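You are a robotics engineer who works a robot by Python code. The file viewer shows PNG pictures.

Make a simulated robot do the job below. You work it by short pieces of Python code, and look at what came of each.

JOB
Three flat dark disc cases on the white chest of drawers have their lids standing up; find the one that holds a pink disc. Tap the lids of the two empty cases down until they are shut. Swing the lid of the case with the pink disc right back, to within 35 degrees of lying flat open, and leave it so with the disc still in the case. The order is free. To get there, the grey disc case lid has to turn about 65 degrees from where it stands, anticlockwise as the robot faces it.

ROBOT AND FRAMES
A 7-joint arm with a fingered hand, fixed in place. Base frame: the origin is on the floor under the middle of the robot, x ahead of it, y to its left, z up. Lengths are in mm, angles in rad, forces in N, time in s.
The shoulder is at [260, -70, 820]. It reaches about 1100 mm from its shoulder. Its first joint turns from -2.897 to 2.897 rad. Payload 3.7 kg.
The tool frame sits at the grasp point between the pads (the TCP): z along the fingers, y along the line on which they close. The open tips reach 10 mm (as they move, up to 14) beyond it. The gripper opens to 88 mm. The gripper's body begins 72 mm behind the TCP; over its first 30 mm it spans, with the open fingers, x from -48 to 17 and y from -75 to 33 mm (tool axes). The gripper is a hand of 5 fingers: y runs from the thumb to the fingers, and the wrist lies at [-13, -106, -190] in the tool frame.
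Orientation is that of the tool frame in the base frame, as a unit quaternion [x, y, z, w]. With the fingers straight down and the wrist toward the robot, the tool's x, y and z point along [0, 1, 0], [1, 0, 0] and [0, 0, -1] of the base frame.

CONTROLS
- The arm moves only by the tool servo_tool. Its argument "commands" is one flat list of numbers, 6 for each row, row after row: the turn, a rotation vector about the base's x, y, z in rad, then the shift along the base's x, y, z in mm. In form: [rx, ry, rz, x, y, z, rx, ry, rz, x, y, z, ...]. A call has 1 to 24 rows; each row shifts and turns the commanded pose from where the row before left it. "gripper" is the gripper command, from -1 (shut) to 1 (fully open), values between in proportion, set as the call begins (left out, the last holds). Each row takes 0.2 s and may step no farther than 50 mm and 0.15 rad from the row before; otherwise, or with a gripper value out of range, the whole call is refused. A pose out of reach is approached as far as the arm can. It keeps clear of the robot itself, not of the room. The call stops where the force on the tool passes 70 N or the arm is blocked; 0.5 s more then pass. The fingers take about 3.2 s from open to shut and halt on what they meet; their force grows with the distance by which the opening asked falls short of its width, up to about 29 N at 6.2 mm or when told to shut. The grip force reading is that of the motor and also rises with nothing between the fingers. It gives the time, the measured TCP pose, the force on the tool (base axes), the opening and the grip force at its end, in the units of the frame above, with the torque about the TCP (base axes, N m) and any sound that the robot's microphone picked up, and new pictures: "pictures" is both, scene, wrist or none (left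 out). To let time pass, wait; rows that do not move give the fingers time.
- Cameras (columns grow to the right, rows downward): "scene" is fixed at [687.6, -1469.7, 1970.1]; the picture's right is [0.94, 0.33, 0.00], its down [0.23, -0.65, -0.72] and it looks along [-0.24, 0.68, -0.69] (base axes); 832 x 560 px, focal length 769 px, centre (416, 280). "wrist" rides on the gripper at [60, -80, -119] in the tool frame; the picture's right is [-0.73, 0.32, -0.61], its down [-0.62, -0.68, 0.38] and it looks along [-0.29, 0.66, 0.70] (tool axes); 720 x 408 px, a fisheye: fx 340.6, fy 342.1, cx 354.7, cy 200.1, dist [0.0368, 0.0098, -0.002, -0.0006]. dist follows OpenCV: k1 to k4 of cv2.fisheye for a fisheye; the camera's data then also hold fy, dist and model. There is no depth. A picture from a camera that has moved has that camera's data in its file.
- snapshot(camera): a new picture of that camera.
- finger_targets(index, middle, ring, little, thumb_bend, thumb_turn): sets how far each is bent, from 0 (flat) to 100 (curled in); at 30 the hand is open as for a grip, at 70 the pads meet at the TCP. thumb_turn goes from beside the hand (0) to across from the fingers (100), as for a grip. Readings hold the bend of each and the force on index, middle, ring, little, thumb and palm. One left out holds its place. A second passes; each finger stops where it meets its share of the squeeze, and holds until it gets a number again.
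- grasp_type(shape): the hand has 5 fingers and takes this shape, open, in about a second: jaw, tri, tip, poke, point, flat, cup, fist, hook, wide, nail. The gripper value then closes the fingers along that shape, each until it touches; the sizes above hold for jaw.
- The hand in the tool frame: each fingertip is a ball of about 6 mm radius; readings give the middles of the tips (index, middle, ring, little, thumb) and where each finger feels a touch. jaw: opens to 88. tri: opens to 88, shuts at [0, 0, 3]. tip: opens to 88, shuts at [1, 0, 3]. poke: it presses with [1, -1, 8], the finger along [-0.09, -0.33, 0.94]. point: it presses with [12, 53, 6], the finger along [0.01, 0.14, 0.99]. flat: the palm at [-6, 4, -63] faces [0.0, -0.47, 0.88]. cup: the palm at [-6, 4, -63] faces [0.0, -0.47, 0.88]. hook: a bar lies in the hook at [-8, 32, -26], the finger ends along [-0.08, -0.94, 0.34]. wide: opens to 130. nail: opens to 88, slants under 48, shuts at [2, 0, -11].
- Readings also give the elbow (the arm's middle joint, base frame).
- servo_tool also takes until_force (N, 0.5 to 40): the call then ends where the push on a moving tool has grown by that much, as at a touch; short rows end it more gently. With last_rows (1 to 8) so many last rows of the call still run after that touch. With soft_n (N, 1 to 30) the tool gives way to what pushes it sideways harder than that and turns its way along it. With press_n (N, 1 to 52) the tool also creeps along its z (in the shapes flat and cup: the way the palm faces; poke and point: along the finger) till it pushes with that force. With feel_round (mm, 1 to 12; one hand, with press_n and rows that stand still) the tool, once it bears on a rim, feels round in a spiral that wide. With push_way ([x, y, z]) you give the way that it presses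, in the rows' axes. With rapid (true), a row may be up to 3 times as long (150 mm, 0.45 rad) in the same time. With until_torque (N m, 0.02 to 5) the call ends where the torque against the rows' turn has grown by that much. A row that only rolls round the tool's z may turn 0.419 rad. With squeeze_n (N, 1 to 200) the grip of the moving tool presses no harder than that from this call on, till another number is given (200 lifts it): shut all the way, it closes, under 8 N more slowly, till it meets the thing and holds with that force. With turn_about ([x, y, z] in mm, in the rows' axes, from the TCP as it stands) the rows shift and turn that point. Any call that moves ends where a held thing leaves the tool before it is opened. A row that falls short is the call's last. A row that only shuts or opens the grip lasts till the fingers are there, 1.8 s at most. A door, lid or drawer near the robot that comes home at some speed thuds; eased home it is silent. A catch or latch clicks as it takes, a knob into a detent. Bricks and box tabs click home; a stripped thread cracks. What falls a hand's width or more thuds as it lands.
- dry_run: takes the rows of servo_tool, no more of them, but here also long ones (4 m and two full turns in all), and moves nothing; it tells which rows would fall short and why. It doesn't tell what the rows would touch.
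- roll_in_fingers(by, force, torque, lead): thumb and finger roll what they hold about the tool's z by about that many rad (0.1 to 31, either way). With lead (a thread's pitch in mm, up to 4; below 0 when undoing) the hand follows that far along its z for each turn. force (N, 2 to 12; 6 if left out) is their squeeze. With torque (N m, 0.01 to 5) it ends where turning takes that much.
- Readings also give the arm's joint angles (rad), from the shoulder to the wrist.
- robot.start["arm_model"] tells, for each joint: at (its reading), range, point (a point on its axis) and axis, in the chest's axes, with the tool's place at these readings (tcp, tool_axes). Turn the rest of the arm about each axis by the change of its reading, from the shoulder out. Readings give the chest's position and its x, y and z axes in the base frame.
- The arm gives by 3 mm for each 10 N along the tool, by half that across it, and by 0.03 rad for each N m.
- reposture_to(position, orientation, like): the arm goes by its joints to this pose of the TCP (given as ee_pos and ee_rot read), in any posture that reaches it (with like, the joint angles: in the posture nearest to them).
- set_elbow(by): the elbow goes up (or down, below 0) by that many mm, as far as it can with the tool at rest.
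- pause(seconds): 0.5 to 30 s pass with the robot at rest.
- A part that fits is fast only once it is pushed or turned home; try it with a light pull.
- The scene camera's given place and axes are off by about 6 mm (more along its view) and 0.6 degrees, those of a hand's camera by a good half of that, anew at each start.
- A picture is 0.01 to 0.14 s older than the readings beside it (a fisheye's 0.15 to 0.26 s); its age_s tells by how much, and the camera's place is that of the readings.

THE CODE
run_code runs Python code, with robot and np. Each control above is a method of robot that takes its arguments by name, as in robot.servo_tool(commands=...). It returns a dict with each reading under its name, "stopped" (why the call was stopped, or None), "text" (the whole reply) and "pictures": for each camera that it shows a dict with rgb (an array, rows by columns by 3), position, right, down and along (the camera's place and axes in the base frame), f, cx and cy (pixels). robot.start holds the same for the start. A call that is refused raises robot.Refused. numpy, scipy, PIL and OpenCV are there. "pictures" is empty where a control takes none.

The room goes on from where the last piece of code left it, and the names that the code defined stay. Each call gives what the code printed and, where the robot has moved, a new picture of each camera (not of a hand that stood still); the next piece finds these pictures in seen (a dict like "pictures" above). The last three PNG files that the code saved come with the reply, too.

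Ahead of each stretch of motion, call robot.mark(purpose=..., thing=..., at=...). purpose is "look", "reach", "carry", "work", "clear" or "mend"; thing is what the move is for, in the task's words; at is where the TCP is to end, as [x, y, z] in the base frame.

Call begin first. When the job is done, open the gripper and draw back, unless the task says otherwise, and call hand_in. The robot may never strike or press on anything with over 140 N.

Request:
begin()

```text
The code runs in /workdir/runs/start0.
time: 0.0
ee_pos: [832.5, -244.1, 1073.6]
ee_rot: [0.707, 0.707, 0.0, 0.0]
force: [0.5, 0.2, 0.4]
torque: [-0.03, -0.02, 0.04]
width: 87.8
gripper_force: 0.1
shape: jaw
bend: [30.0, 30.0, 30.0, 30.0, 30.0, 97.0]
finger forces: [0.0, 0.0, 0.1, 0.0, 0.0, 0.1]
fingertips: [[4.6, 49.2, 2.0], [-8.6, 49.9, 2.9], [-23.1, 50.4, 0.5], [-36.5, 47.8, -16.2], [-0.8, -49.8, 1.3]]
joint angles: [0.316, 0.094, -0.072, 1.614, 0.316, 0.848, -0.524]
elbow: [338.5, -100.6, 1283.5]
chest position: [262.2, -1.2, 819.2]
chest axes: [[1.0, 0.0, -0.001], [0.0, 1.0, 0.0006], [0.001, -0.0006, 1.0]]
at 0 s; pictures: scene, wrist
```

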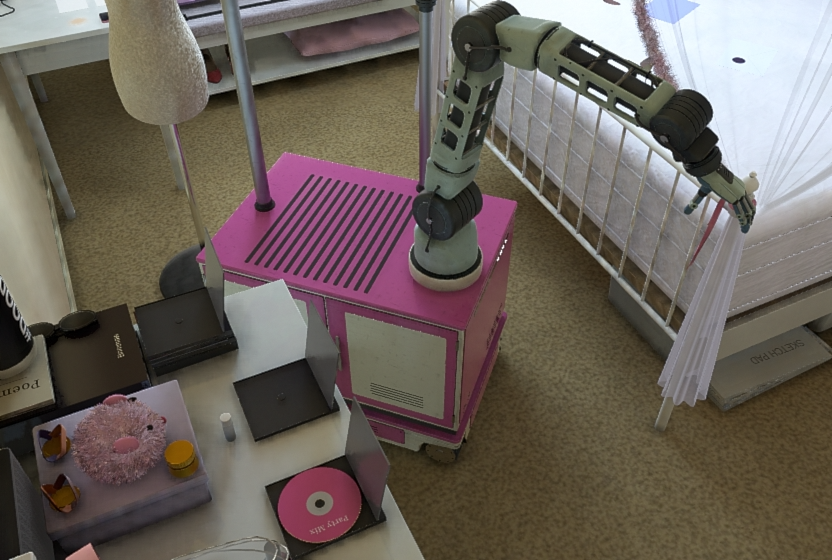

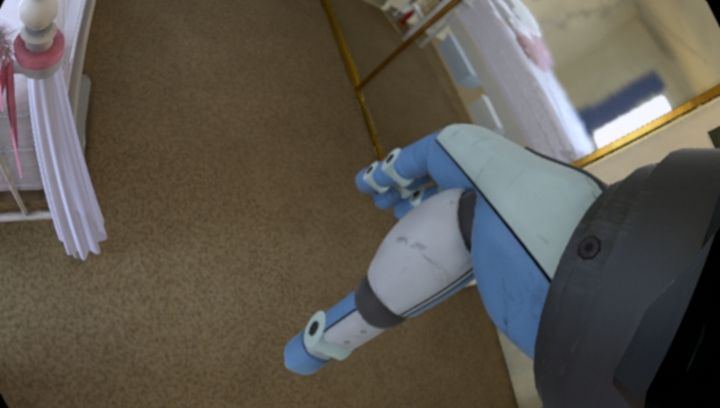

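```python
from PIL import Image
import json
s=robot.start
print(s.keys())
p=s['pictures']['scene']
print({k:v for k,v in p.items() if k!='rgb'})
print({k:v for k,v in s['pictures']['wrist'].items() if k!='rgb'})
print(s['arm_model'])
im=Image.fromarray(p['rgb'])
im.crop((110,210,430,560)).resize((1280,1400),Image.LANCZOS).save('a.png')
im.resize((1664,1120),Image.LANCZOS).save('b.png')
```

```text
dict_keys(['stopped', 'text', 'time', 'ee_pos', 'ee_rot', 'force', 'torque', 'width', 'gripper_force', 'shape', 'bend', 'finger forces', 'fingertips', 'joint angles', 'elbow', 'chest position', 'chest axes', 'pictures', 'arm_model'])
{'position': array([  687.6, -1469.7,  1970.1]), 'right': array([0.9446, 0.3283, 0.    ]), 'down': array([ 0.2265, -0.6517, -0.7238]), 'along': array([-0.2376,  0.6837, -0.69  ]), 'f': 769.3, 'cx': 416.0, 'cy': 280.0, 'age_s': 0.127}
{'position': array([ 750.8, -185.1, 1192.8]), 'right': array([ 0.324 , -0.7256,  0.6072]), 'down': array([-0.6817, -0.624 , -0.3819]), 'along': array([ 0.656 , -0.2902, -0.6968]), 'f': 340.6, 'cx': 354.7, 'cy': 200.1, 'fy': 342.1, 'dist': array([ 0.0368,  0.0098, -0.002 , -0.0006]), 'model': 'fisheye', 'age_s': 0.187}
{'at': [0.31608, 0.09425, -0.07243, 1.61443, 0.3159, 0.84771, -0.5243], 'range': [[-2.86234, 2.86234], [-1.46608, 2.05949], [-2.56563, 2.56563], [0.03491, 2.56563], [-2.86234, 2.86234], [-2.00713, 2.00713], [-3.00197, 3.00197]], 'point': [[-0.7, -69.6, -159.4], [-0.8, -69.5, 0.6], [11.5, -73.5, 140.0], [78.9, -98.7, 461.2], [205.6, -150.3, 484.6], [463.4, -256.1, 446.3], [505.6, -256.1, 390.5]], 'axis': [[0.001, -0.0006, -1.0], [0.3109, 0.9504, -0.0002], [0.0884, -0.0287, 0.9957], [0.3785, 0.9256, -0.0069], [0.9166, -0.3759, -0.136], [0.3997, 0.8658, 0.3011], [0.6031, -0.001, -0.7977]], 'slides': [False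, False, False, False, False, False, False], 'tcp': [569.6, -243.7, 256.7], 'tool_axes': [[0.0005, 1.0, -0.0009], [1.0, -0.0005, 0.0016], [0.0016, -0.0009, -1.0]]}
at 0 s; pictures: a.png, b.png
```

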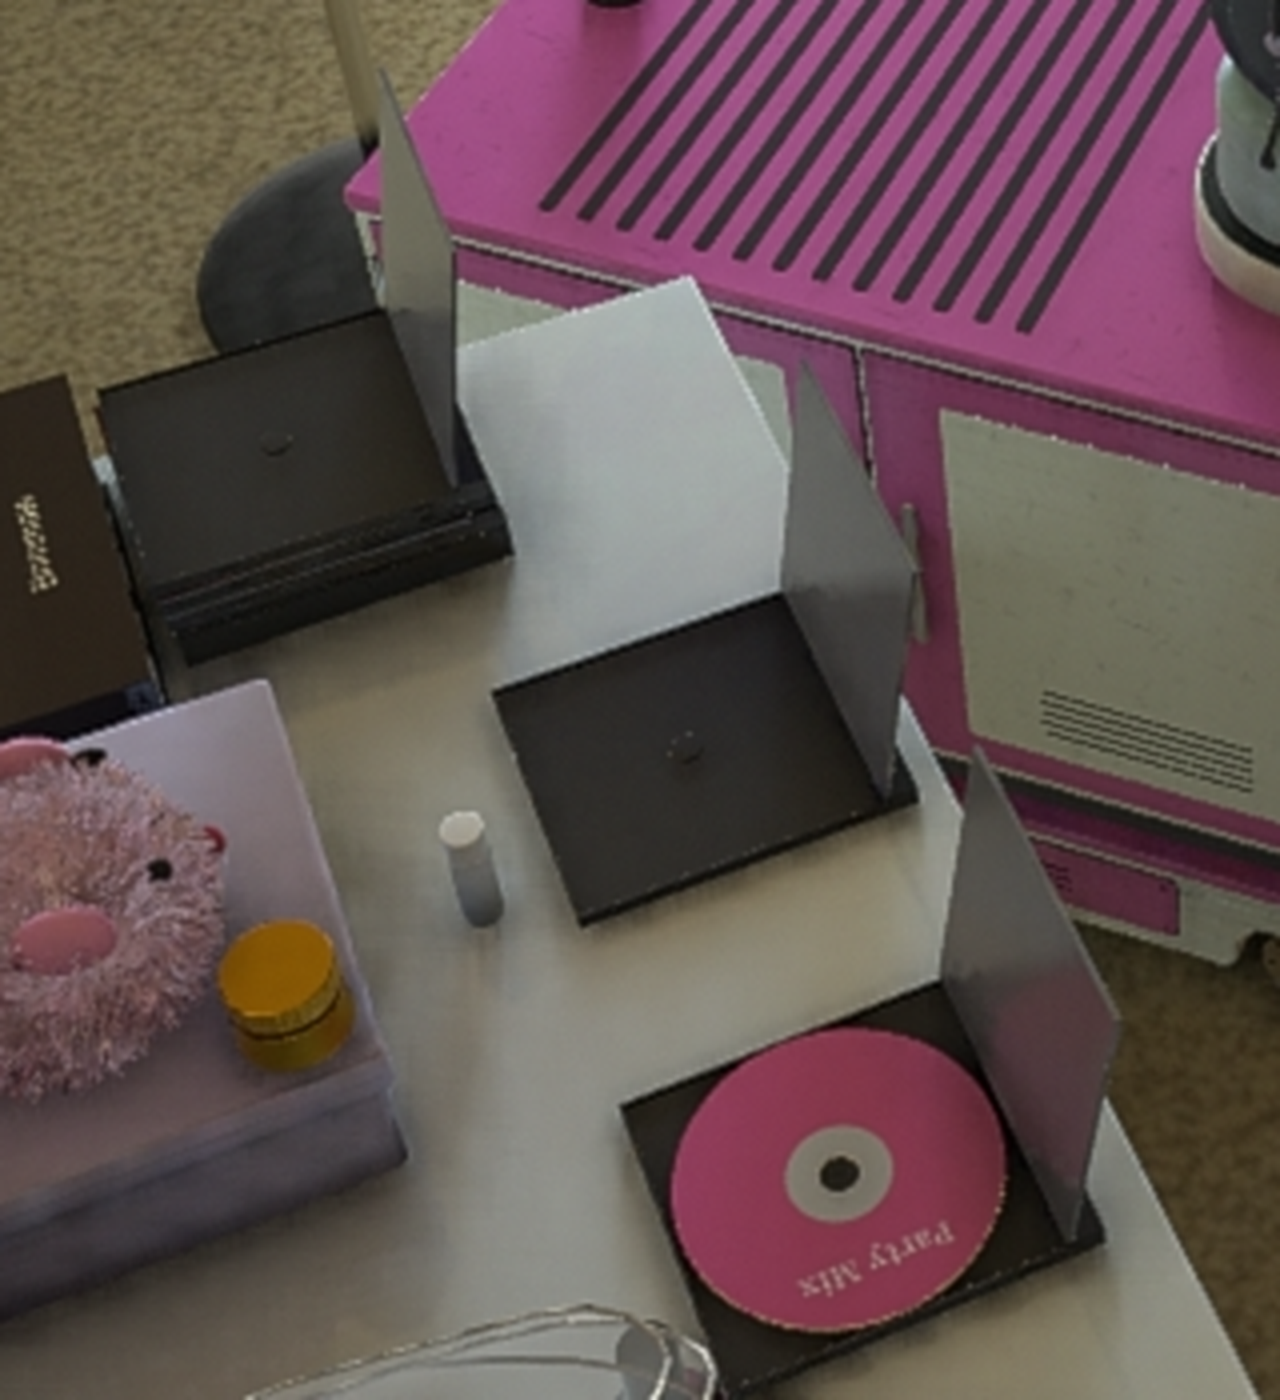

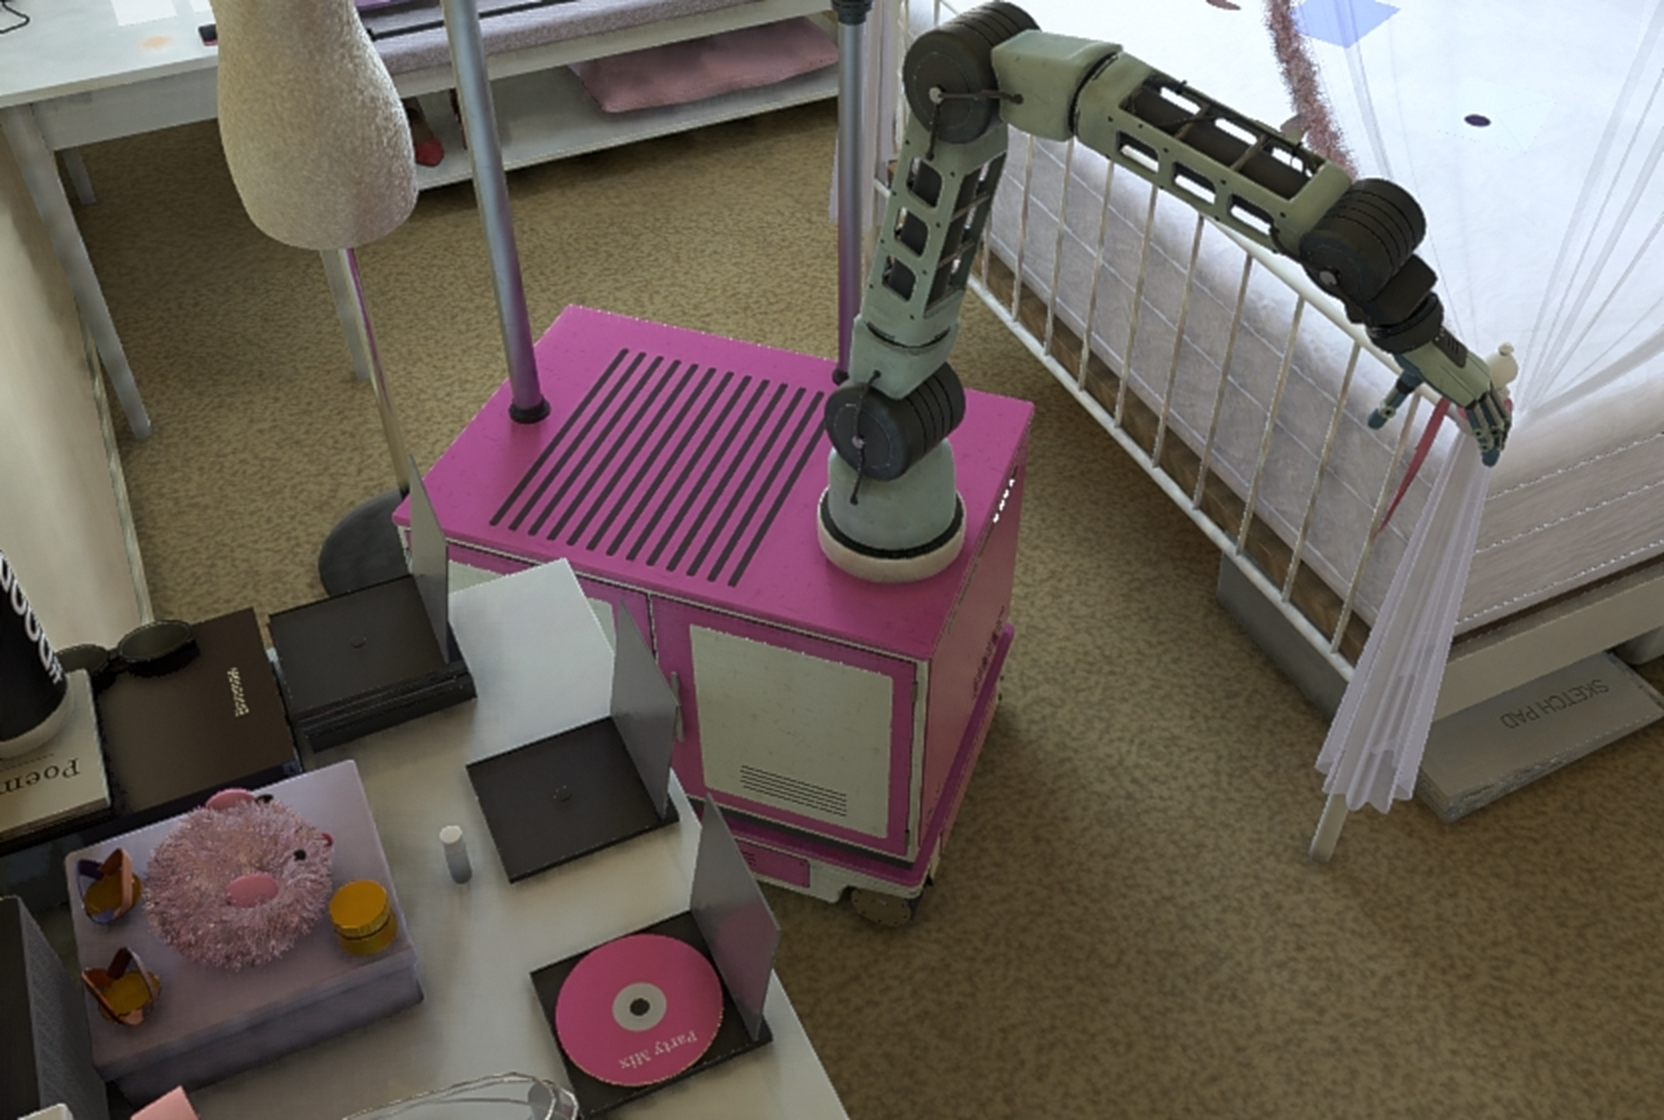

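```python
import cv2
from PIL import ImageDraw
S0=p
def zoom(rgb,box,k,name,gamma=1.0,grid=10,pts=None):
    im=Image.fromarray((255*(rgb/255.0)**gamma).astype(np.uint8)).crop(box).resize(((box[2]-box[0])*k,(box[3]-box[1])*k),Image.BICUBIC)
    d=ImageDraw.Draw(im)
    for x in range((box[0]//grid+1)*grid,box[2],grid):
        X=(x-box[0]+0.5)*k; d.line([X,0,X,8],fill=(255,255,0)); d.text((X+2,8),str(x),fill=(255,255,0))
    for y in range((box[1]//grid+1)*grid,box[3],grid):
        Y=(y-box[1]+0.5)*k; d.line([0,Y,8,Y],fill=(255,255,0)); d.text((10,Y-5),str(y),fill=(255,255,0))
    if pts is not None:
        for q in pts:
            X=(q[0]-box[0]+0.5)*k;Y=(q[1]-box[1]+0.5)*k
            d.ellipse([X-3,Y-3,X+3,Y+3],outline=(0,255,0))
    im.save(name)
zoom(p['rgb'],(255,385,405,560),8,'a.png',0.6)
zoom(p['rgb'],(220,290,360,450),8,'b.png',0.6)
zoom(p['rgb'],(120,220,260,385),8,'c.png',0.6)
```

```text
at 0 s; pictures: a.png, b.png, c.png
```

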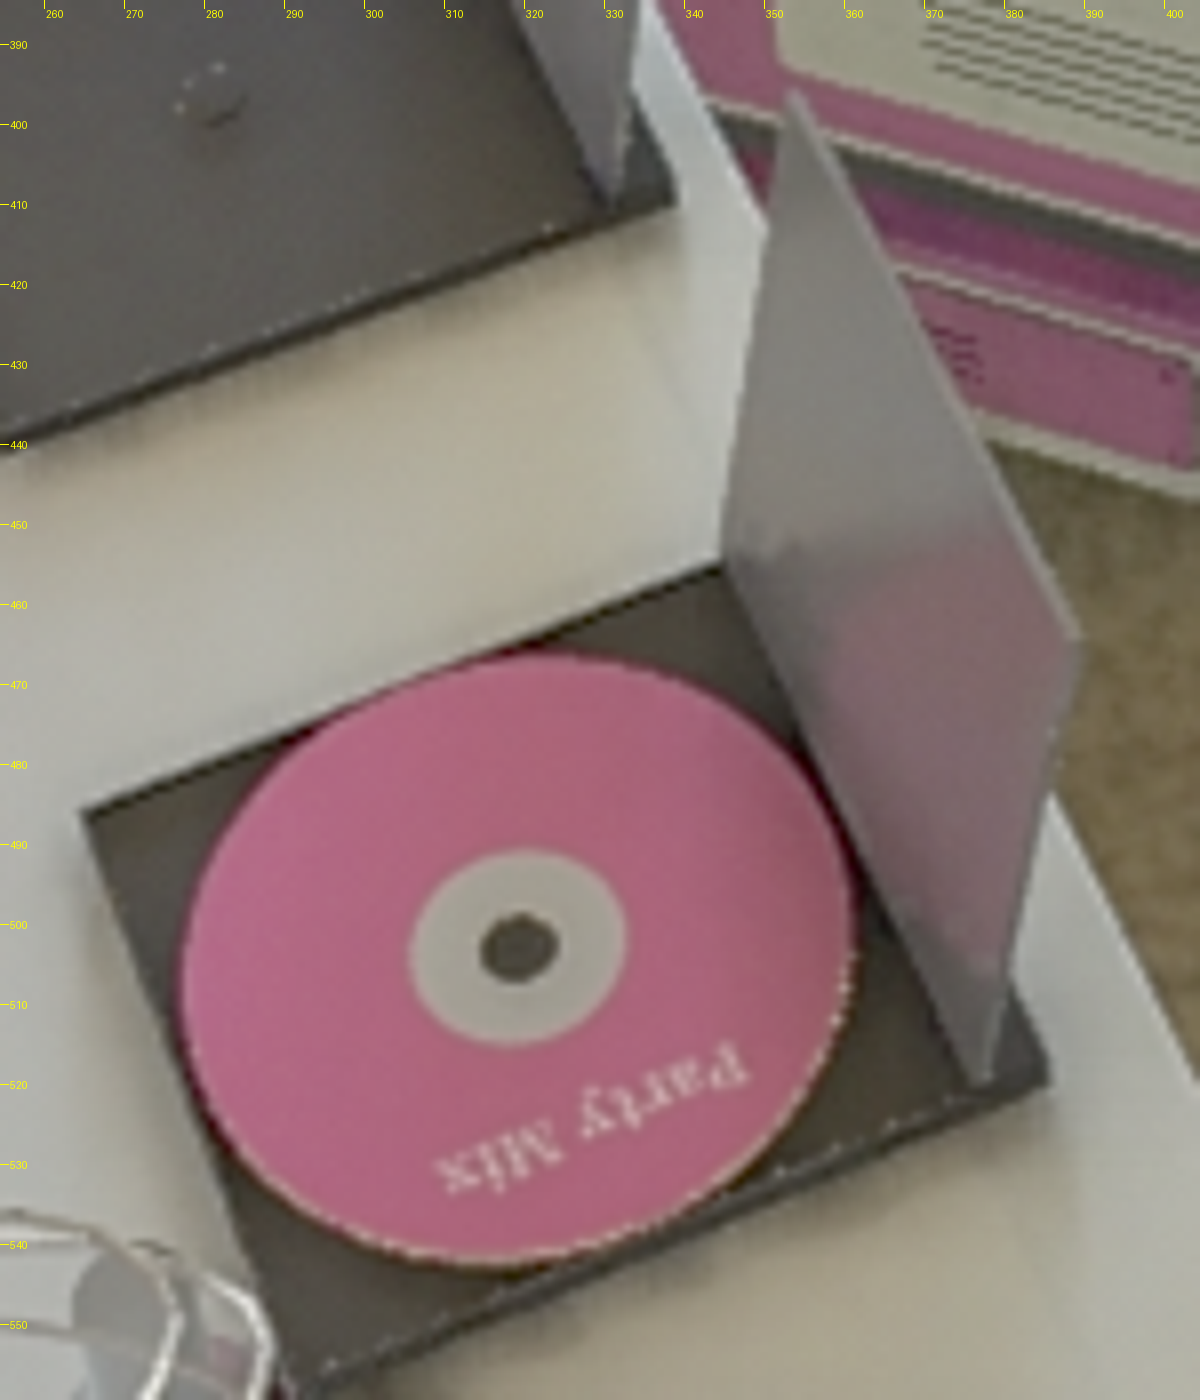

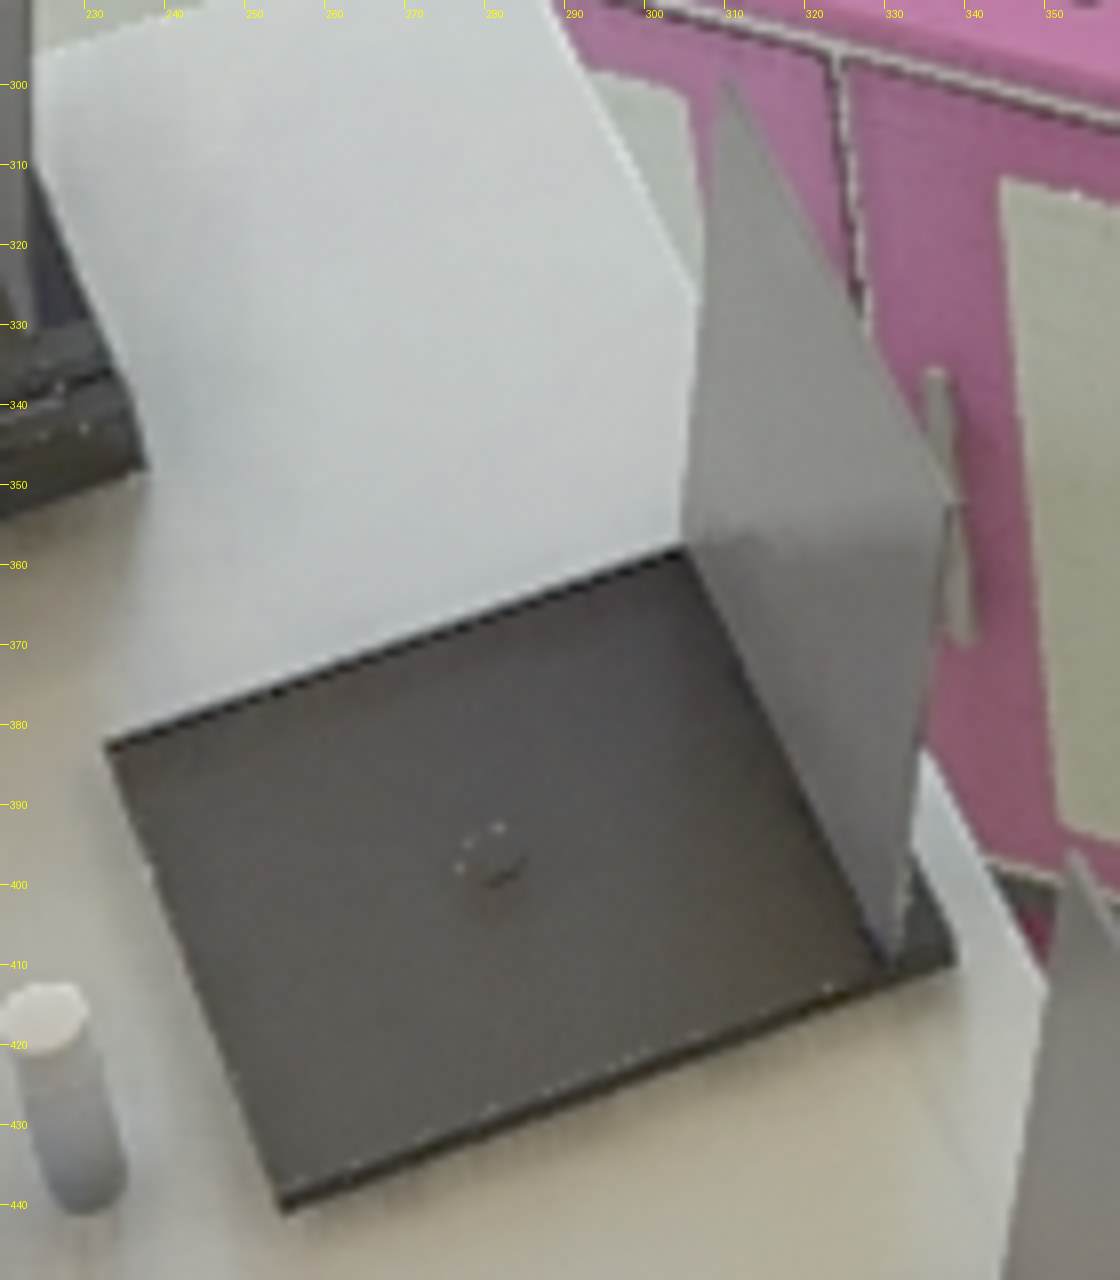

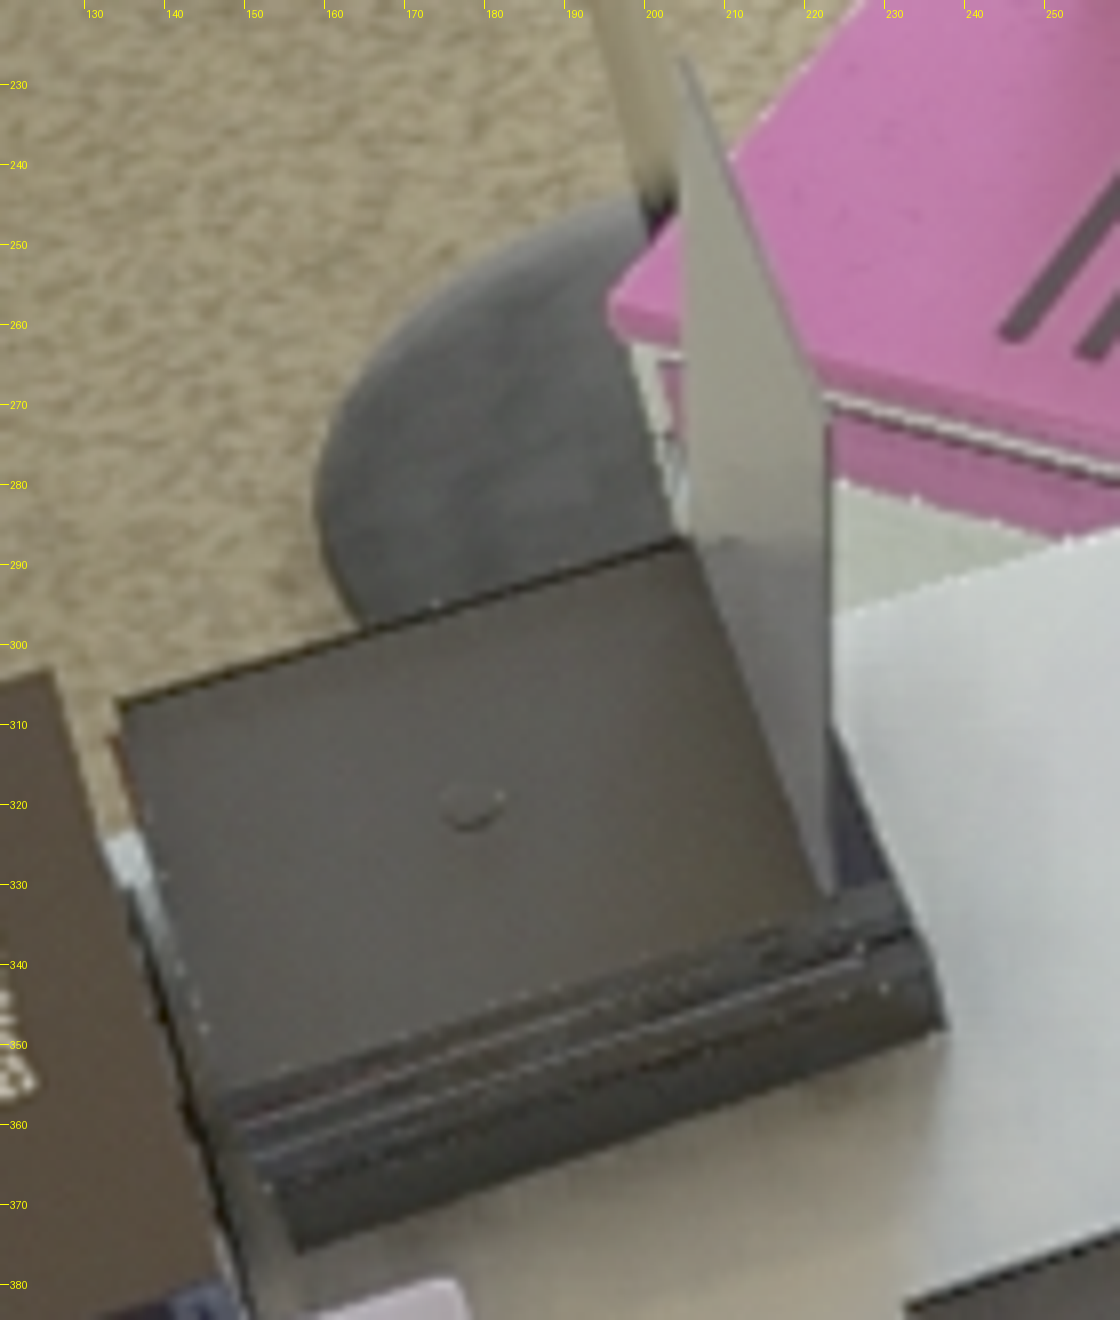

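```python
from scipy.optimize import least_squares
from scipy.spatial.transform import Rotation as Rot
np.set_printoptions(precision=2,suppress=True,linewidth=150)
def ray(c,u,v):
    if c.get('model')=='fisheye':
        K=np.array([[c['f'],0,c['cx']],[0,c['fy'],c['cy']],[0,0,1.]])
        xd=(u-c['cx'])/c['f'];yd=(v-c['cy'])/c['fy'];td=np.hypot(xd,yd);t=td;k=c['dist']
        for i in range(30): t=td/(1+k[0]*t**2+k[1]*t**4+k[2]*t**6+k[3]*t**8)
        d=np.array([xd/td*np.sin(t),yd/td*np.sin(t),np.cos(t)])
    else: d=np.array([(u-c['cx'])/c['f'],(v-c['cy'])/c['f'],1])
    d=d[0]*c['right']+d[1]*c['down']+d[2]*c['along']
    return d/np.linalg.norm(d)
def onz(c,u,v,z):
    d=ray(c,u,v);return c['position']+d*(z-c['position'][2])/d[2]
def proj(c,P):
    P=np.atleast_2d(P)-c['position']
    x,y,z=P@c['right'],P@c['down'],P@c['along']
    if c.get('model')=='fisheye':
        r=np.hypot(x,y);t=np.arctan2(r,z);k=c['dist']
        td=t*(1+k[0]*t**2+k[1]*t**4+k[2]*t**6+k[3]*t**8)
        return np.c_[c['cx']+c['f']*td*x/r,c['cy']+c['fy']*td*y/r]
    return np.c_[c['cx']+c['f']*x/z,c['cy']+c['f']*y/z]
rgb=S0['rgb'].astype(int)
m=((rgb[...,0]-rgb[...,1])>35).astype(np.uint8);m[:462]=0;m[:,:270]=0;m[:,363:]=0;m[546:]=0
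cs,_=cv2.findContours(m,cv2.RETR_EXTERNAL,cv2.CHAIN_APPROX_NONE)
c=max(cs,key=len)[:,0,:]
def f(q):
    return [np.linalg.norm(onz(S0,u,v,q[2])[:2]-q[:2])-59.4 for u,v in c]
r=least_squares(f,[300,-900,900],loss='soft_l1');print(r.x,np.std(r.fun))
def zp(box,X,Y,k=8): return (box[0]+X/k-0.5,box[1]+Y/k-0.5)
bA=(255,385);bB=(220,290);bC=(120,220)
pts={'A':dict(fl=zp(bA,80,812),hl=zp(bA,722,560),hr=zp(bA,982,1085),br=zp(bA,1050,1062),fr=zp(bA,295,1385),tl=zp(bA,793,90),tr=zp(bA,1078,638)),
'B':dict(fl=zp(bB,103,743),hl=zp(bB,685,541),hr=zp(bB,890,965),br=zp(bB,955,945),fr=zp(bB,280,1195),tl=zp(bB,725,75),tr=zp(bB,950,497)),
'C':dict(fl=zp(bC,115,702),hl=zp(bC,688,535),hr=zp(bC,828,895),br=zp(bC,893,880),fr=zp(bC,225,1095),tl=zp(bC,683,55),tr=zp(bC,826,410))}
for z in [r.x[2],r.x[2]+40]:
  for n,d in pts.items():
    W={k:onz(S0,*v,z) for k,v in d.items() if k[0]!='t'}
    print(n,W,[round(np.linalg.norm(W[a]-W[b]),1) for a,b in [('fl','hl'),('hl','hr'),('fr','br'),('fl','fr')]])
```

```text
[ 366.11 -968.78  976.71] 0.4653472417779639
A {'fl': array([ 279.63, -970.05,  976.71]), 'hl': array([ 369.28, -881.85,  976.71]), 'hr': array([ 454.98, -966.73,  976.71]), 'br': array([ 464.72, -958.65,  976.71]), 'fr': array([  365.02, -1056.84,   976.71])} [np.float64(125.8), np.float64(120.6), np.float64(139.9), np.float64(121.8)]
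B {'fl': array([ 140.67, -814.52,  976.71]), 'hl': array([ 230.31, -725.8 ,  976.71]), 'hr': array([ 315.93, -812.99,  976.71]), 'br': array([ 326.18, -804.23,  976.71]), 'fr': array([ 227.13, -901.47,  976.71])} [np.float64(126.1), np.float64(122.2), np.float64(138.8), np.float64(122.6)]
C {'fl': array([-111.94, -719.82,  976.71]), 'hl': array([ -17.75, -629.79,  976.71]), 'hr': array([  69.43, -719.19,  976.71]), 'br': array([  80.66, -710.58,  976.71]), 'fr': array([ -22.56, -811.92,  976.71])} [np.float64(130.3), np.float64(124.9), np.float64(144.7), np.float64(128.3)]
A {'fl': array([ 296.06, -990.17, 1016.71]), 'hl': array([ 382.1 , -905.52, 1016.71]), 'hr': array([ 464.35, -986.99, 1016.71]), 'br': array([ 473.7 , -979.23, 1016.71]), 'fr': array([  378.01, -1073.46,  1016.71])} [np.float64(120.7), np.float64(115.8), np.float64(134.3), np.float64(116.8)]
B {'fl': array([ 162.69, -840.9 , 1016.71]), 'hl': array([ 248.73, -755.75, 1016.71]), 'hr': array([ 330.9 , -839.43, 1016.71]), 'br': array([ 340.74, -831.03, 1016.71]), 'fr': array([ 245.68, -924.35, 1016.71])} [np.float64(121.0), np.float64(117.3), np.float64(133.2), np.float64(117.7)]
C {'fl': array([ -79.74, -750.01, 1016.71]), 'hl': array([  10.65, -663.61, 1016.71]), 'hr': array([  94.33, -749.41, 1016.71]), 'br': array([ 105.1 , -741.15, 1016.71]), 'fr': array([   6.04, -838.41, 1016.71])} [np.float64(125.0), np.float64(119.8), np.float64(138.8), np.float64(123.2)]
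at 0 s; pictures: none, as the robot has not moved
```

```python
def model(q,W=125.,L=128.,Bk=14.):
    x,y,z,yaw,th=q[:5]
    b=np.array([np.cos(yaw),np.sin(yaw),0]) # backwards (open side)
    h=np.array([np.sin(yaw),-np.cos(yaw),0])
    H=np.array([x,y,z]);Z=np.array([0,0,1.])
    l=-b*np.cos(th)+Z*np.sin(th)
    return dict(fl=H-h*W/2-b*L,fr=H+h*W/2-b*L,hl=H-h*W/2,hr=H+h*W/2,br=H+h*W/2+b*Bk,tl=H-h*W/2+l*q[5],tr=H+h*W/2+l*q[5])
Q={}
for n,d in pts.items():
    def f(q):
        M=model(q);return np.concatenate([proj(S0,M[k])[0]-d[k] for k in d])
    r=least_squares(f,[*onz(S0,*d['hl'],970),0.78,1.8,128]);Q[n]=r.x
    print(n,r.x[:3],np.degrees(r.x[3:5]),r.x[5],r.fun)
zt=950
for nm,uv in dict(corner=(283,279),e1=(350,412),e2=(386,484),e3=(423,559),side=(224,296),lip=(229.5,436),box=(211,499)).items(): print(nm,onz(S0,*uv,zt))
# check the camera with the fingertips
def T(r): return np.array(r['ee_pos']),Rot.from_quat(r['ee_rot']).as_matrix()
P,R=T(s)
tips=P+np.array(s['fingertips'])@R.T
print(proj(S0,tips))
zoom(S0['rgb'],(640,110,780,250),8,'a.png',0.8,pts=proj(S0,tips))
```

```text
A [ 406.74 -914.66  958.58] [44.75 99.91] 133.14663230638808 [-0.03 -0.36 -0.21 -0.57 -0.36  0.9   0.07 -0.07  0.52  0.07 -0.06  0.28  0.04 -0.28]
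B [ 264.96 -755.84  957.03] [44.64 99.72] 134.84821210988648 [ 0.15 -0.06 -0.17  0.12  0.1   0.23  0.05 -0.28 -0.12 -0.01 -0.01 -0.06  0.01  0.06]
C [  36.17 -687.14  992.06] [ 44.13 100.1 ] 135.99162749920762 [ 0.17  0.08 -0.1  -0.2   0.02  0.62 -0.13 -0.04  0.02 -0.47 -0.45 -0.31  0.44  0.31]
corner [  93.65 -540.31  950.  ]
e1 [ 337.07 -788.48  950.  ]
e2 [ 439.64 -893.59  950.  ]
e3 [ 530.32 -987.4   950.  ]
side [   9.55 -618.65  950.  ]
lip [ 174.77 -894.34  950.  ]
box [  203.95 -1002.15   950.  ]
[[735.27 221.59]
 [735.21 226.39]
 [735.52 230.25]
 [736.35 227.32]
 [679.86 211.97]]
at 0 s; pictures: a.png
```

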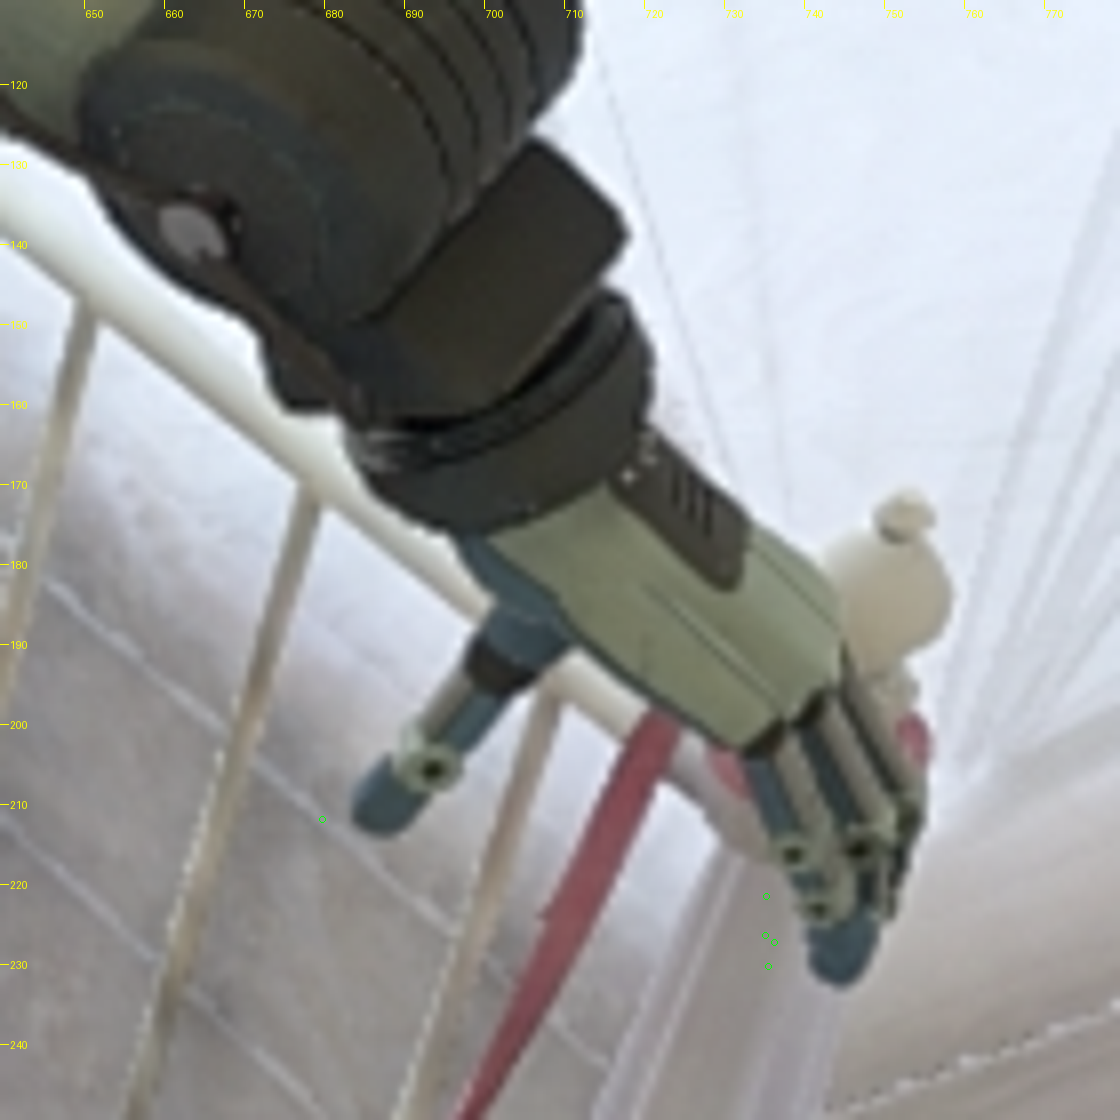

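```python
Z=np.array([0,0,1.])
def Rtool(yaw,al):
    yaw=np.radians(yaw);al=np.radians(al)
    fw=np.array([np.cos(yaw),np.sin(yaw),0])
    z=-Z*np.cos(al)+fw*np.sin(al); y=fw*np.cos(al)+Z*np.sin(al)
    return np.c_[np.cross(y,z),y,z]
def rows_from(P0,R0,poses):
    out=[]
    for P,R in poses:
        out+=list(Rot.from_matrix(R@R0.T).as_rotvec())+list(P-P0);P0,R0=P,R
    return [float(v) for v in out]
def lidpt(q,th,r,off=0,side=0):
    # off>0: on the outer side of the lid
    th=np.radians(th);yaw=q[3]
    b=np.array([np.cos(yaw),np.sin(yaw),0]);h=np.array([np.sin(yaw),-np.cos(yaw),0])
    l=-b*np.cos(th)+Z*np.sin(th);n=b*np.sin(th)+Z*np.cos(th)
    return q[:3]+l*r+n*off+h*side
P0,R0=T(s)
tip=np.array([-9,40,4.])
for yaw,al in [(-135,15),(-135,22),(-125,15)]:
    R=Rtool(yaw,al)
    W=[np.array([680,-620,1150.]),lidpt(Q['A'],100,180,20),lidpt(Q['A'],100,160,-30),lidpt(Q['A'],100,112,-30),lidpt(Q['A'],135,112,-7),lidpt(Q['A'],165,112,-7),lidpt(Q['A'],135,140,-7),
       lidpt(Q['B'],100,105,30),lidpt(Q['B'],50,105,7),lidpt(Q['B'],0,105,7),lidpt(Q['B'],0,105,80),lidpt(Q['C'],100,105,30),lidpt(Q['C'],50,105,7),lidpt(Q['C'],0,105,7)]
    r=robot.dry_run(commands=rows_from(P0,R0,[(w-R@tip,R) for w in W]))
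    print(yaw,al,r['text'])
```

```text
-135 15 every row is in reach
fingertips at the last pose, as now bent (base frame): [[-37.0, -776.0, 1005.0], [-48.0, -767.0, 1004.0], [-57.0, -757.0, 1007.0], [-62.0, -743.0, 1022.0], [27.0, -705.0, 980.0]]
-135 22 every row is in reach
fingertips at the last pose, as now bent (base frame): [[-37.0, -776.0, 1006.0], [-47.0, -767.0, 1005.0], [-56.0, -756.0, 1008.0], [-60.0, -741.0, 1022.0], [25.0, -707.0, 970.0]]
-125 15 every row is in reach
fingertips at the last pose, as now bent (base frame): [[-34.0, -775.0, 1005.0], [-46.0, -768.0, 1004.0], [-58.0, -760.0, 1007.0], [-65.0, -747.0, 1022.0], [17.0, -694.0, 980.0]]
at 0 s; pictures: scene, wrist
```

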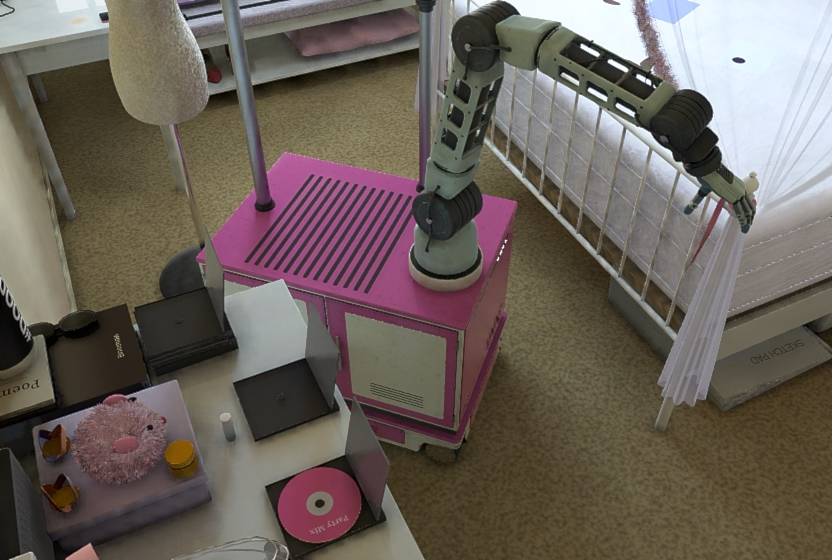

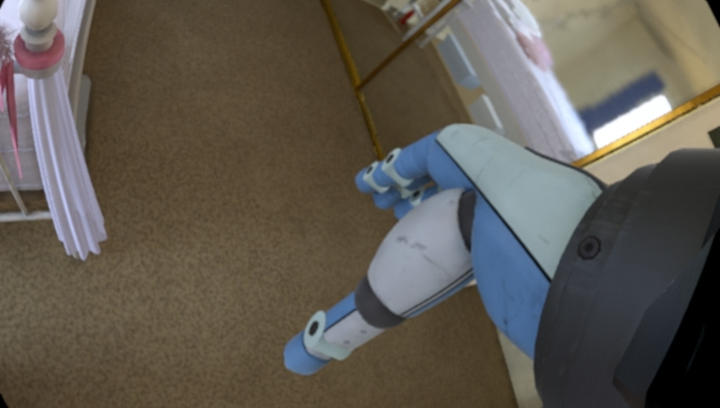

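```python
Rw=Rtool(-135,15)
preA=lidpt(Q['A'],100,185,50)-Rw@tip
robot.mark(purpose="reach",thing="lid of the case with the pink disc",at=[float(v) for v in preA])
r=robot.finger_targets(index=40,middle=40,ring=40,little=40,thumb_bend=0,thumb_turn=0)
print(r['text'],preA)
cur=r
```

```text
time: 2.0
ee_pos: [830.9, -245.0, 1075.5]
ee_rot: [0.707, 0.707, -0.001, -0.001]
force: [0.3, 0.6, 0.3]
mean force: [0.07, -0.07, 0.07]
torque: [-0.03, 0.04, 0.02]
width: 113.8
gripper_force: 0.1
shape: fingers
bend: [40.0, 40.0, 40.0, 41.0, 1.0, 24.0]
finger forces: [0.0, 0.1, 0.1, 0.1, 0.0, 0.0]
fingertips: [[4.3, 38.3, 3.6], [-9.4, 38.8, 3.2], [-22.6, 39.2, -0.3], [-35.7, 40.5, -11.8], [80.4, -50.6, -49.3]]
joint angles: [0.314, 0.093, -0.072, 1.613, 0.314, 0.852, -0.52]
elbow: [341.8, -96.7, 1282.0]
chest position: [262.2, -1.2, 819.2]
chest axes: [[1.0, 0.0, -0.001], [0.0, 1.0, 0.0006], [0.001, -0.0006, 1.0]] [ 498.93 -835.68 1125.6 ]
at 2 s; pictures: scene, wrist
```

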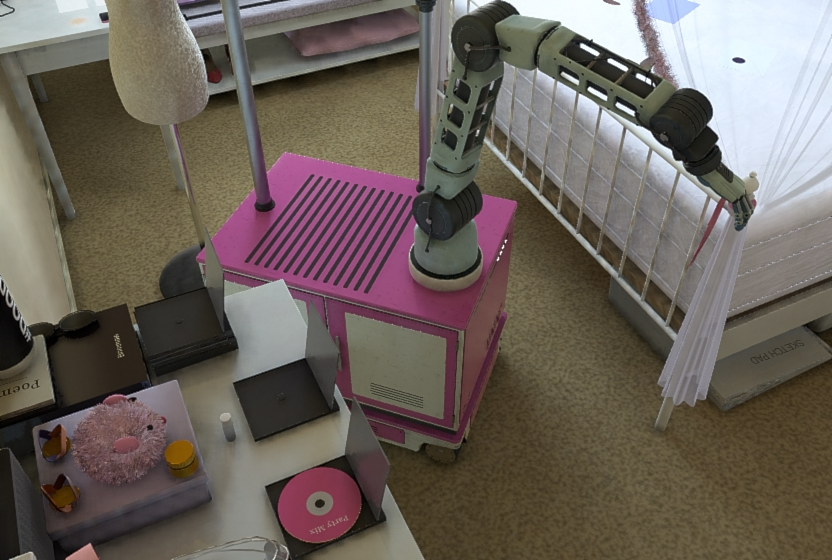

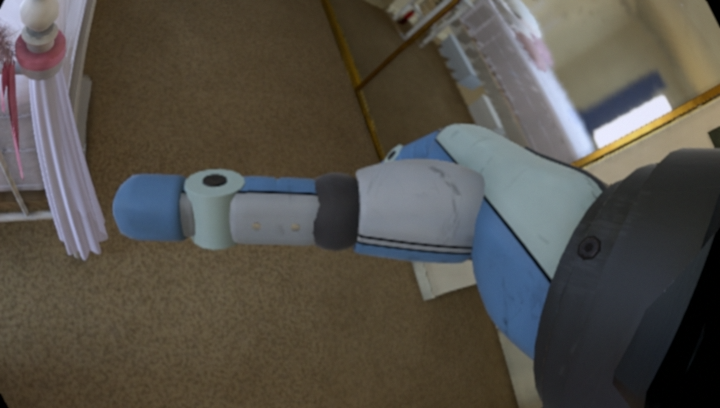

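```python
W0=seen['wrist'];P1,R1=T(cur)
camT=dict(position=R1.T@(W0['position']-P1),right=R1.T@W0['right'],down=R1.T@W0['down'],along=R1.T@W0['along'])
def wcam(P,R):
    c={k:v for k,v in W0.items() if k!='rgb'}
    c['position']=P+R@camT['position']
    for k in('right','down','along'):c[k]=R@camT[k]
    return c
def drawcases(rgb,c,Q,k=1,**kw):
    im=Image.fromarray(rgb).resize((rgb.shape[1]*k,rgb.shape[0]*k),Image.BICUBIC);d=ImageDraw.Draw(im)
    for n,q in Q.items():
        M=model(q,**kw)
        for a,b in[('fl','fr'),('fl','hl'),('fr','br'),('hl','hr'),('hl','tl'),('tl','tr'),('tr','hr')]:
            uv=(proj(c,np.linspace(M[a],M[b],12))+0.5)*k
            d.line([tuple(x) for x in uv],fill=dict(A=(255,0,255),B=(0,255,0),C=(255,255,0))[n])
    return im
ims=[]
for rr,off in[(185,50),(200,110),(190,0)]:
    P=lidpt(Q['A'],100,rr,off)-Rw@tip;print(P)
    ims.append(np.array(drawcases(W0['rgb'],wcam(P,Rw),Q)))
Image.fromarray(np.vstack(ims)).save('a.png')
```

```text
[ 498.93 -835.68 1125.6 ]
[ 542.74 -792.25 1129.95]
[ 464.58 -869.74 1139.2 ]
at 2 s; pictures: a.png
```

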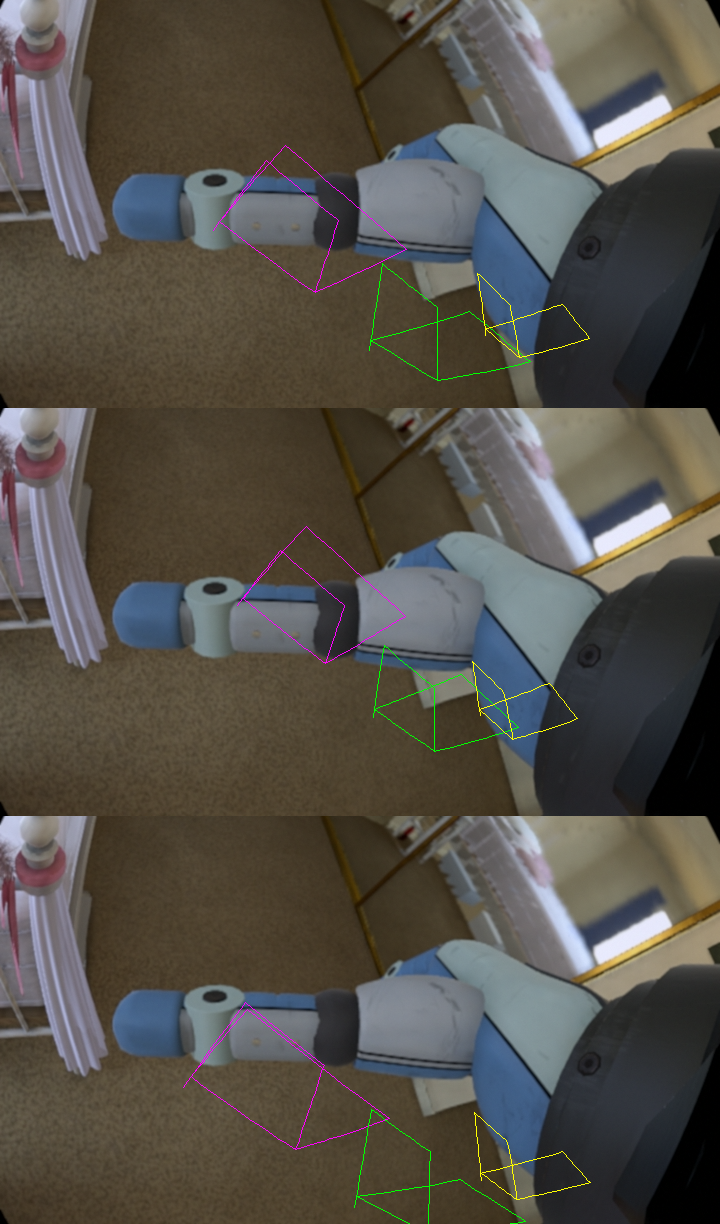

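```python
def ease(n,a=3):
    v=np.array([min(1,(i+1)/(a+1),(n-i)/(a+1)) for i in range(n)]);return np.cumsum(v)/v.sum()
def bez(C,t):
    C=[np.array(c,float) for c in C]
    while len(C)>1:C=[a*(1-t)+b*t for a,b in zip(C,C[1:])]
    return C[0]
poses=[(bez([P1,[760,-590,1130],preA],t),Rtool(-135*t,15*t)) for t in ease(21)]
rows=rows_from(P1,R1,poses)
a=np.array(rows).reshape(-1,6);print(np.linalg.norm(a[:,:3],axis=1).max(),np.linalg.norm(a[:,3:],axis=1).max())
d=robot.dry_run(commands=rows);print(d['text'])
if d['text'].startswith('every row'):
    robot.mark(purpose="reach",thing="lid of the case with the pink disc",at=[float(v) for v in preA])
    cur=robot.servo_tool(commands=rows);print(cur['text'])
```

```text
0.131704091029638 39.043913041328075
every row is in reach
fingertips at the last pose, as now bent (base frame): [[475.0, -866.0, 1132.0], [465.0, -856.0, 1133.0], [456.0, -845.0, 1136.0], [448.0, -835.0, 1147.0], [600.0, -848.0, 1160.0]]
time: 6.8
ee_pos: [498.0, -836.9, 1124.6]
ee_rot: [0.916, -0.379, -0.051, 0.121]
force: [0.4, -0.3, 0.4]
torque: [-0.03, 0.03, 0.03]
width: 123.9
gripper_force: 0.1
shape: fingers
bend: [40.0, 40.0, 40.0, 39.0, 5.0, 0.0]
finger forces: [0.0, 0.0, 0.0, 0.0, 0.1, 0.0]
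fingertips: [[4.3, 38.3, 3.6], [-9.4, 38.8, 3.2], [-22.6, 39.2, -0.3], [-35.7, 40.5, -11.8], [89.9, -37.2, -75.7]]
joint angles: [0.857, 0.785, -0.778, 0.611, -0.234, 1.381, 1.019]
elbow: [467.8, -354.7, 1129.0]
joints allow a turn about the tool's z of: [0.175, -1.92]
chest position: [261.6, -1.5, 820.7]
chest axes: [[1.0, 0.0, -0.0011], [0.0, 1.0, 0.0015], [0.0011, -0.0015, 1.0]]
at 7 s; pictures: scene, wrist
```

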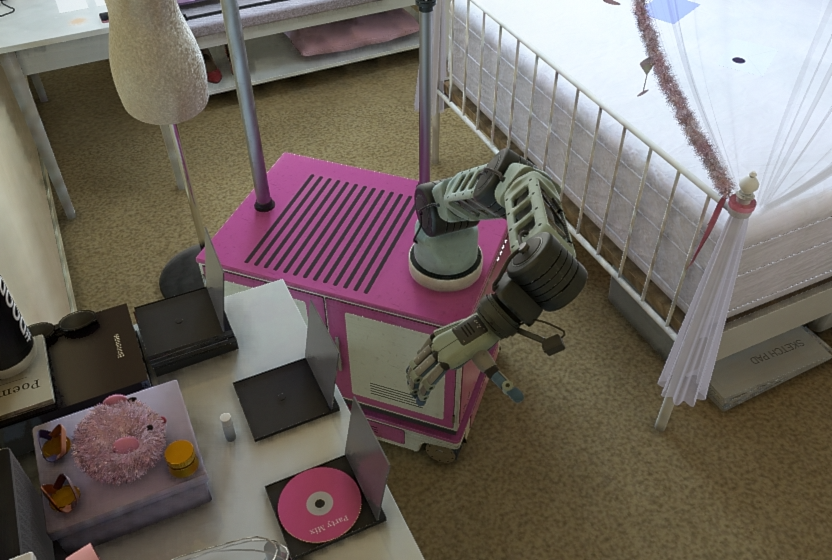

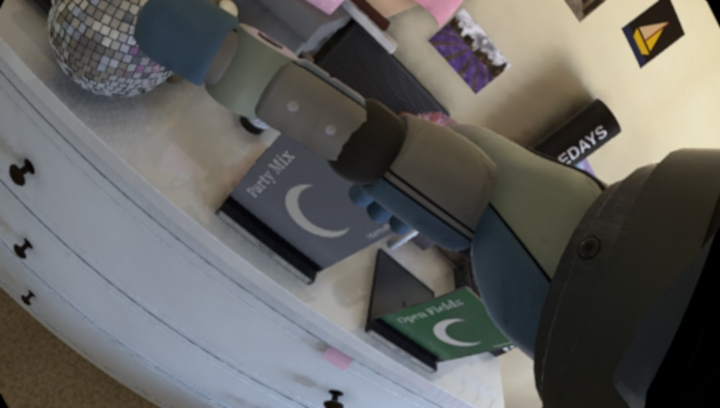

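```python
S1=seen['scene'];W1=seen['wrist'];cur1=cur
P,R=T(cur);tips1=P+np.array(cur['fingertips'])@R.T
print(proj(S1,tips1),proj(W1,tips1),proj(S1,W1['position']))
zoom(S1['rgb'],(395,300,575,420),8,'a.png',0.7,pts=np.vstack([proj(S1,tips1),proj(S1,W1['position'])]))
zoom(W1['rgb'],(200,110,420,300),6,'b.png',0.6,pts=np.vstack([proj(W1,tips1),proj(W1,np.array(list(model(Q['A']).values())))]))
zoom(W1['rgb'],(350,235,530,390),8,'c.png',0.6,pts=proj(W1,np.array(list(model(Q['B']).values()))))
```

```text
[[413.35 402.6 ]
 [408.75 395.18]
 [404.94 386.56]
 [401.94 374.12]
 [508.95 398.17]] [[358.82 201.53]
 [377.91 216.5 ]
 [399.23 228.43]
 [430.72 233.95]
 [153.17  22.09]] [[533.65 350.93]]
at 7 s; pictures: a.png, b.png, c.png
```

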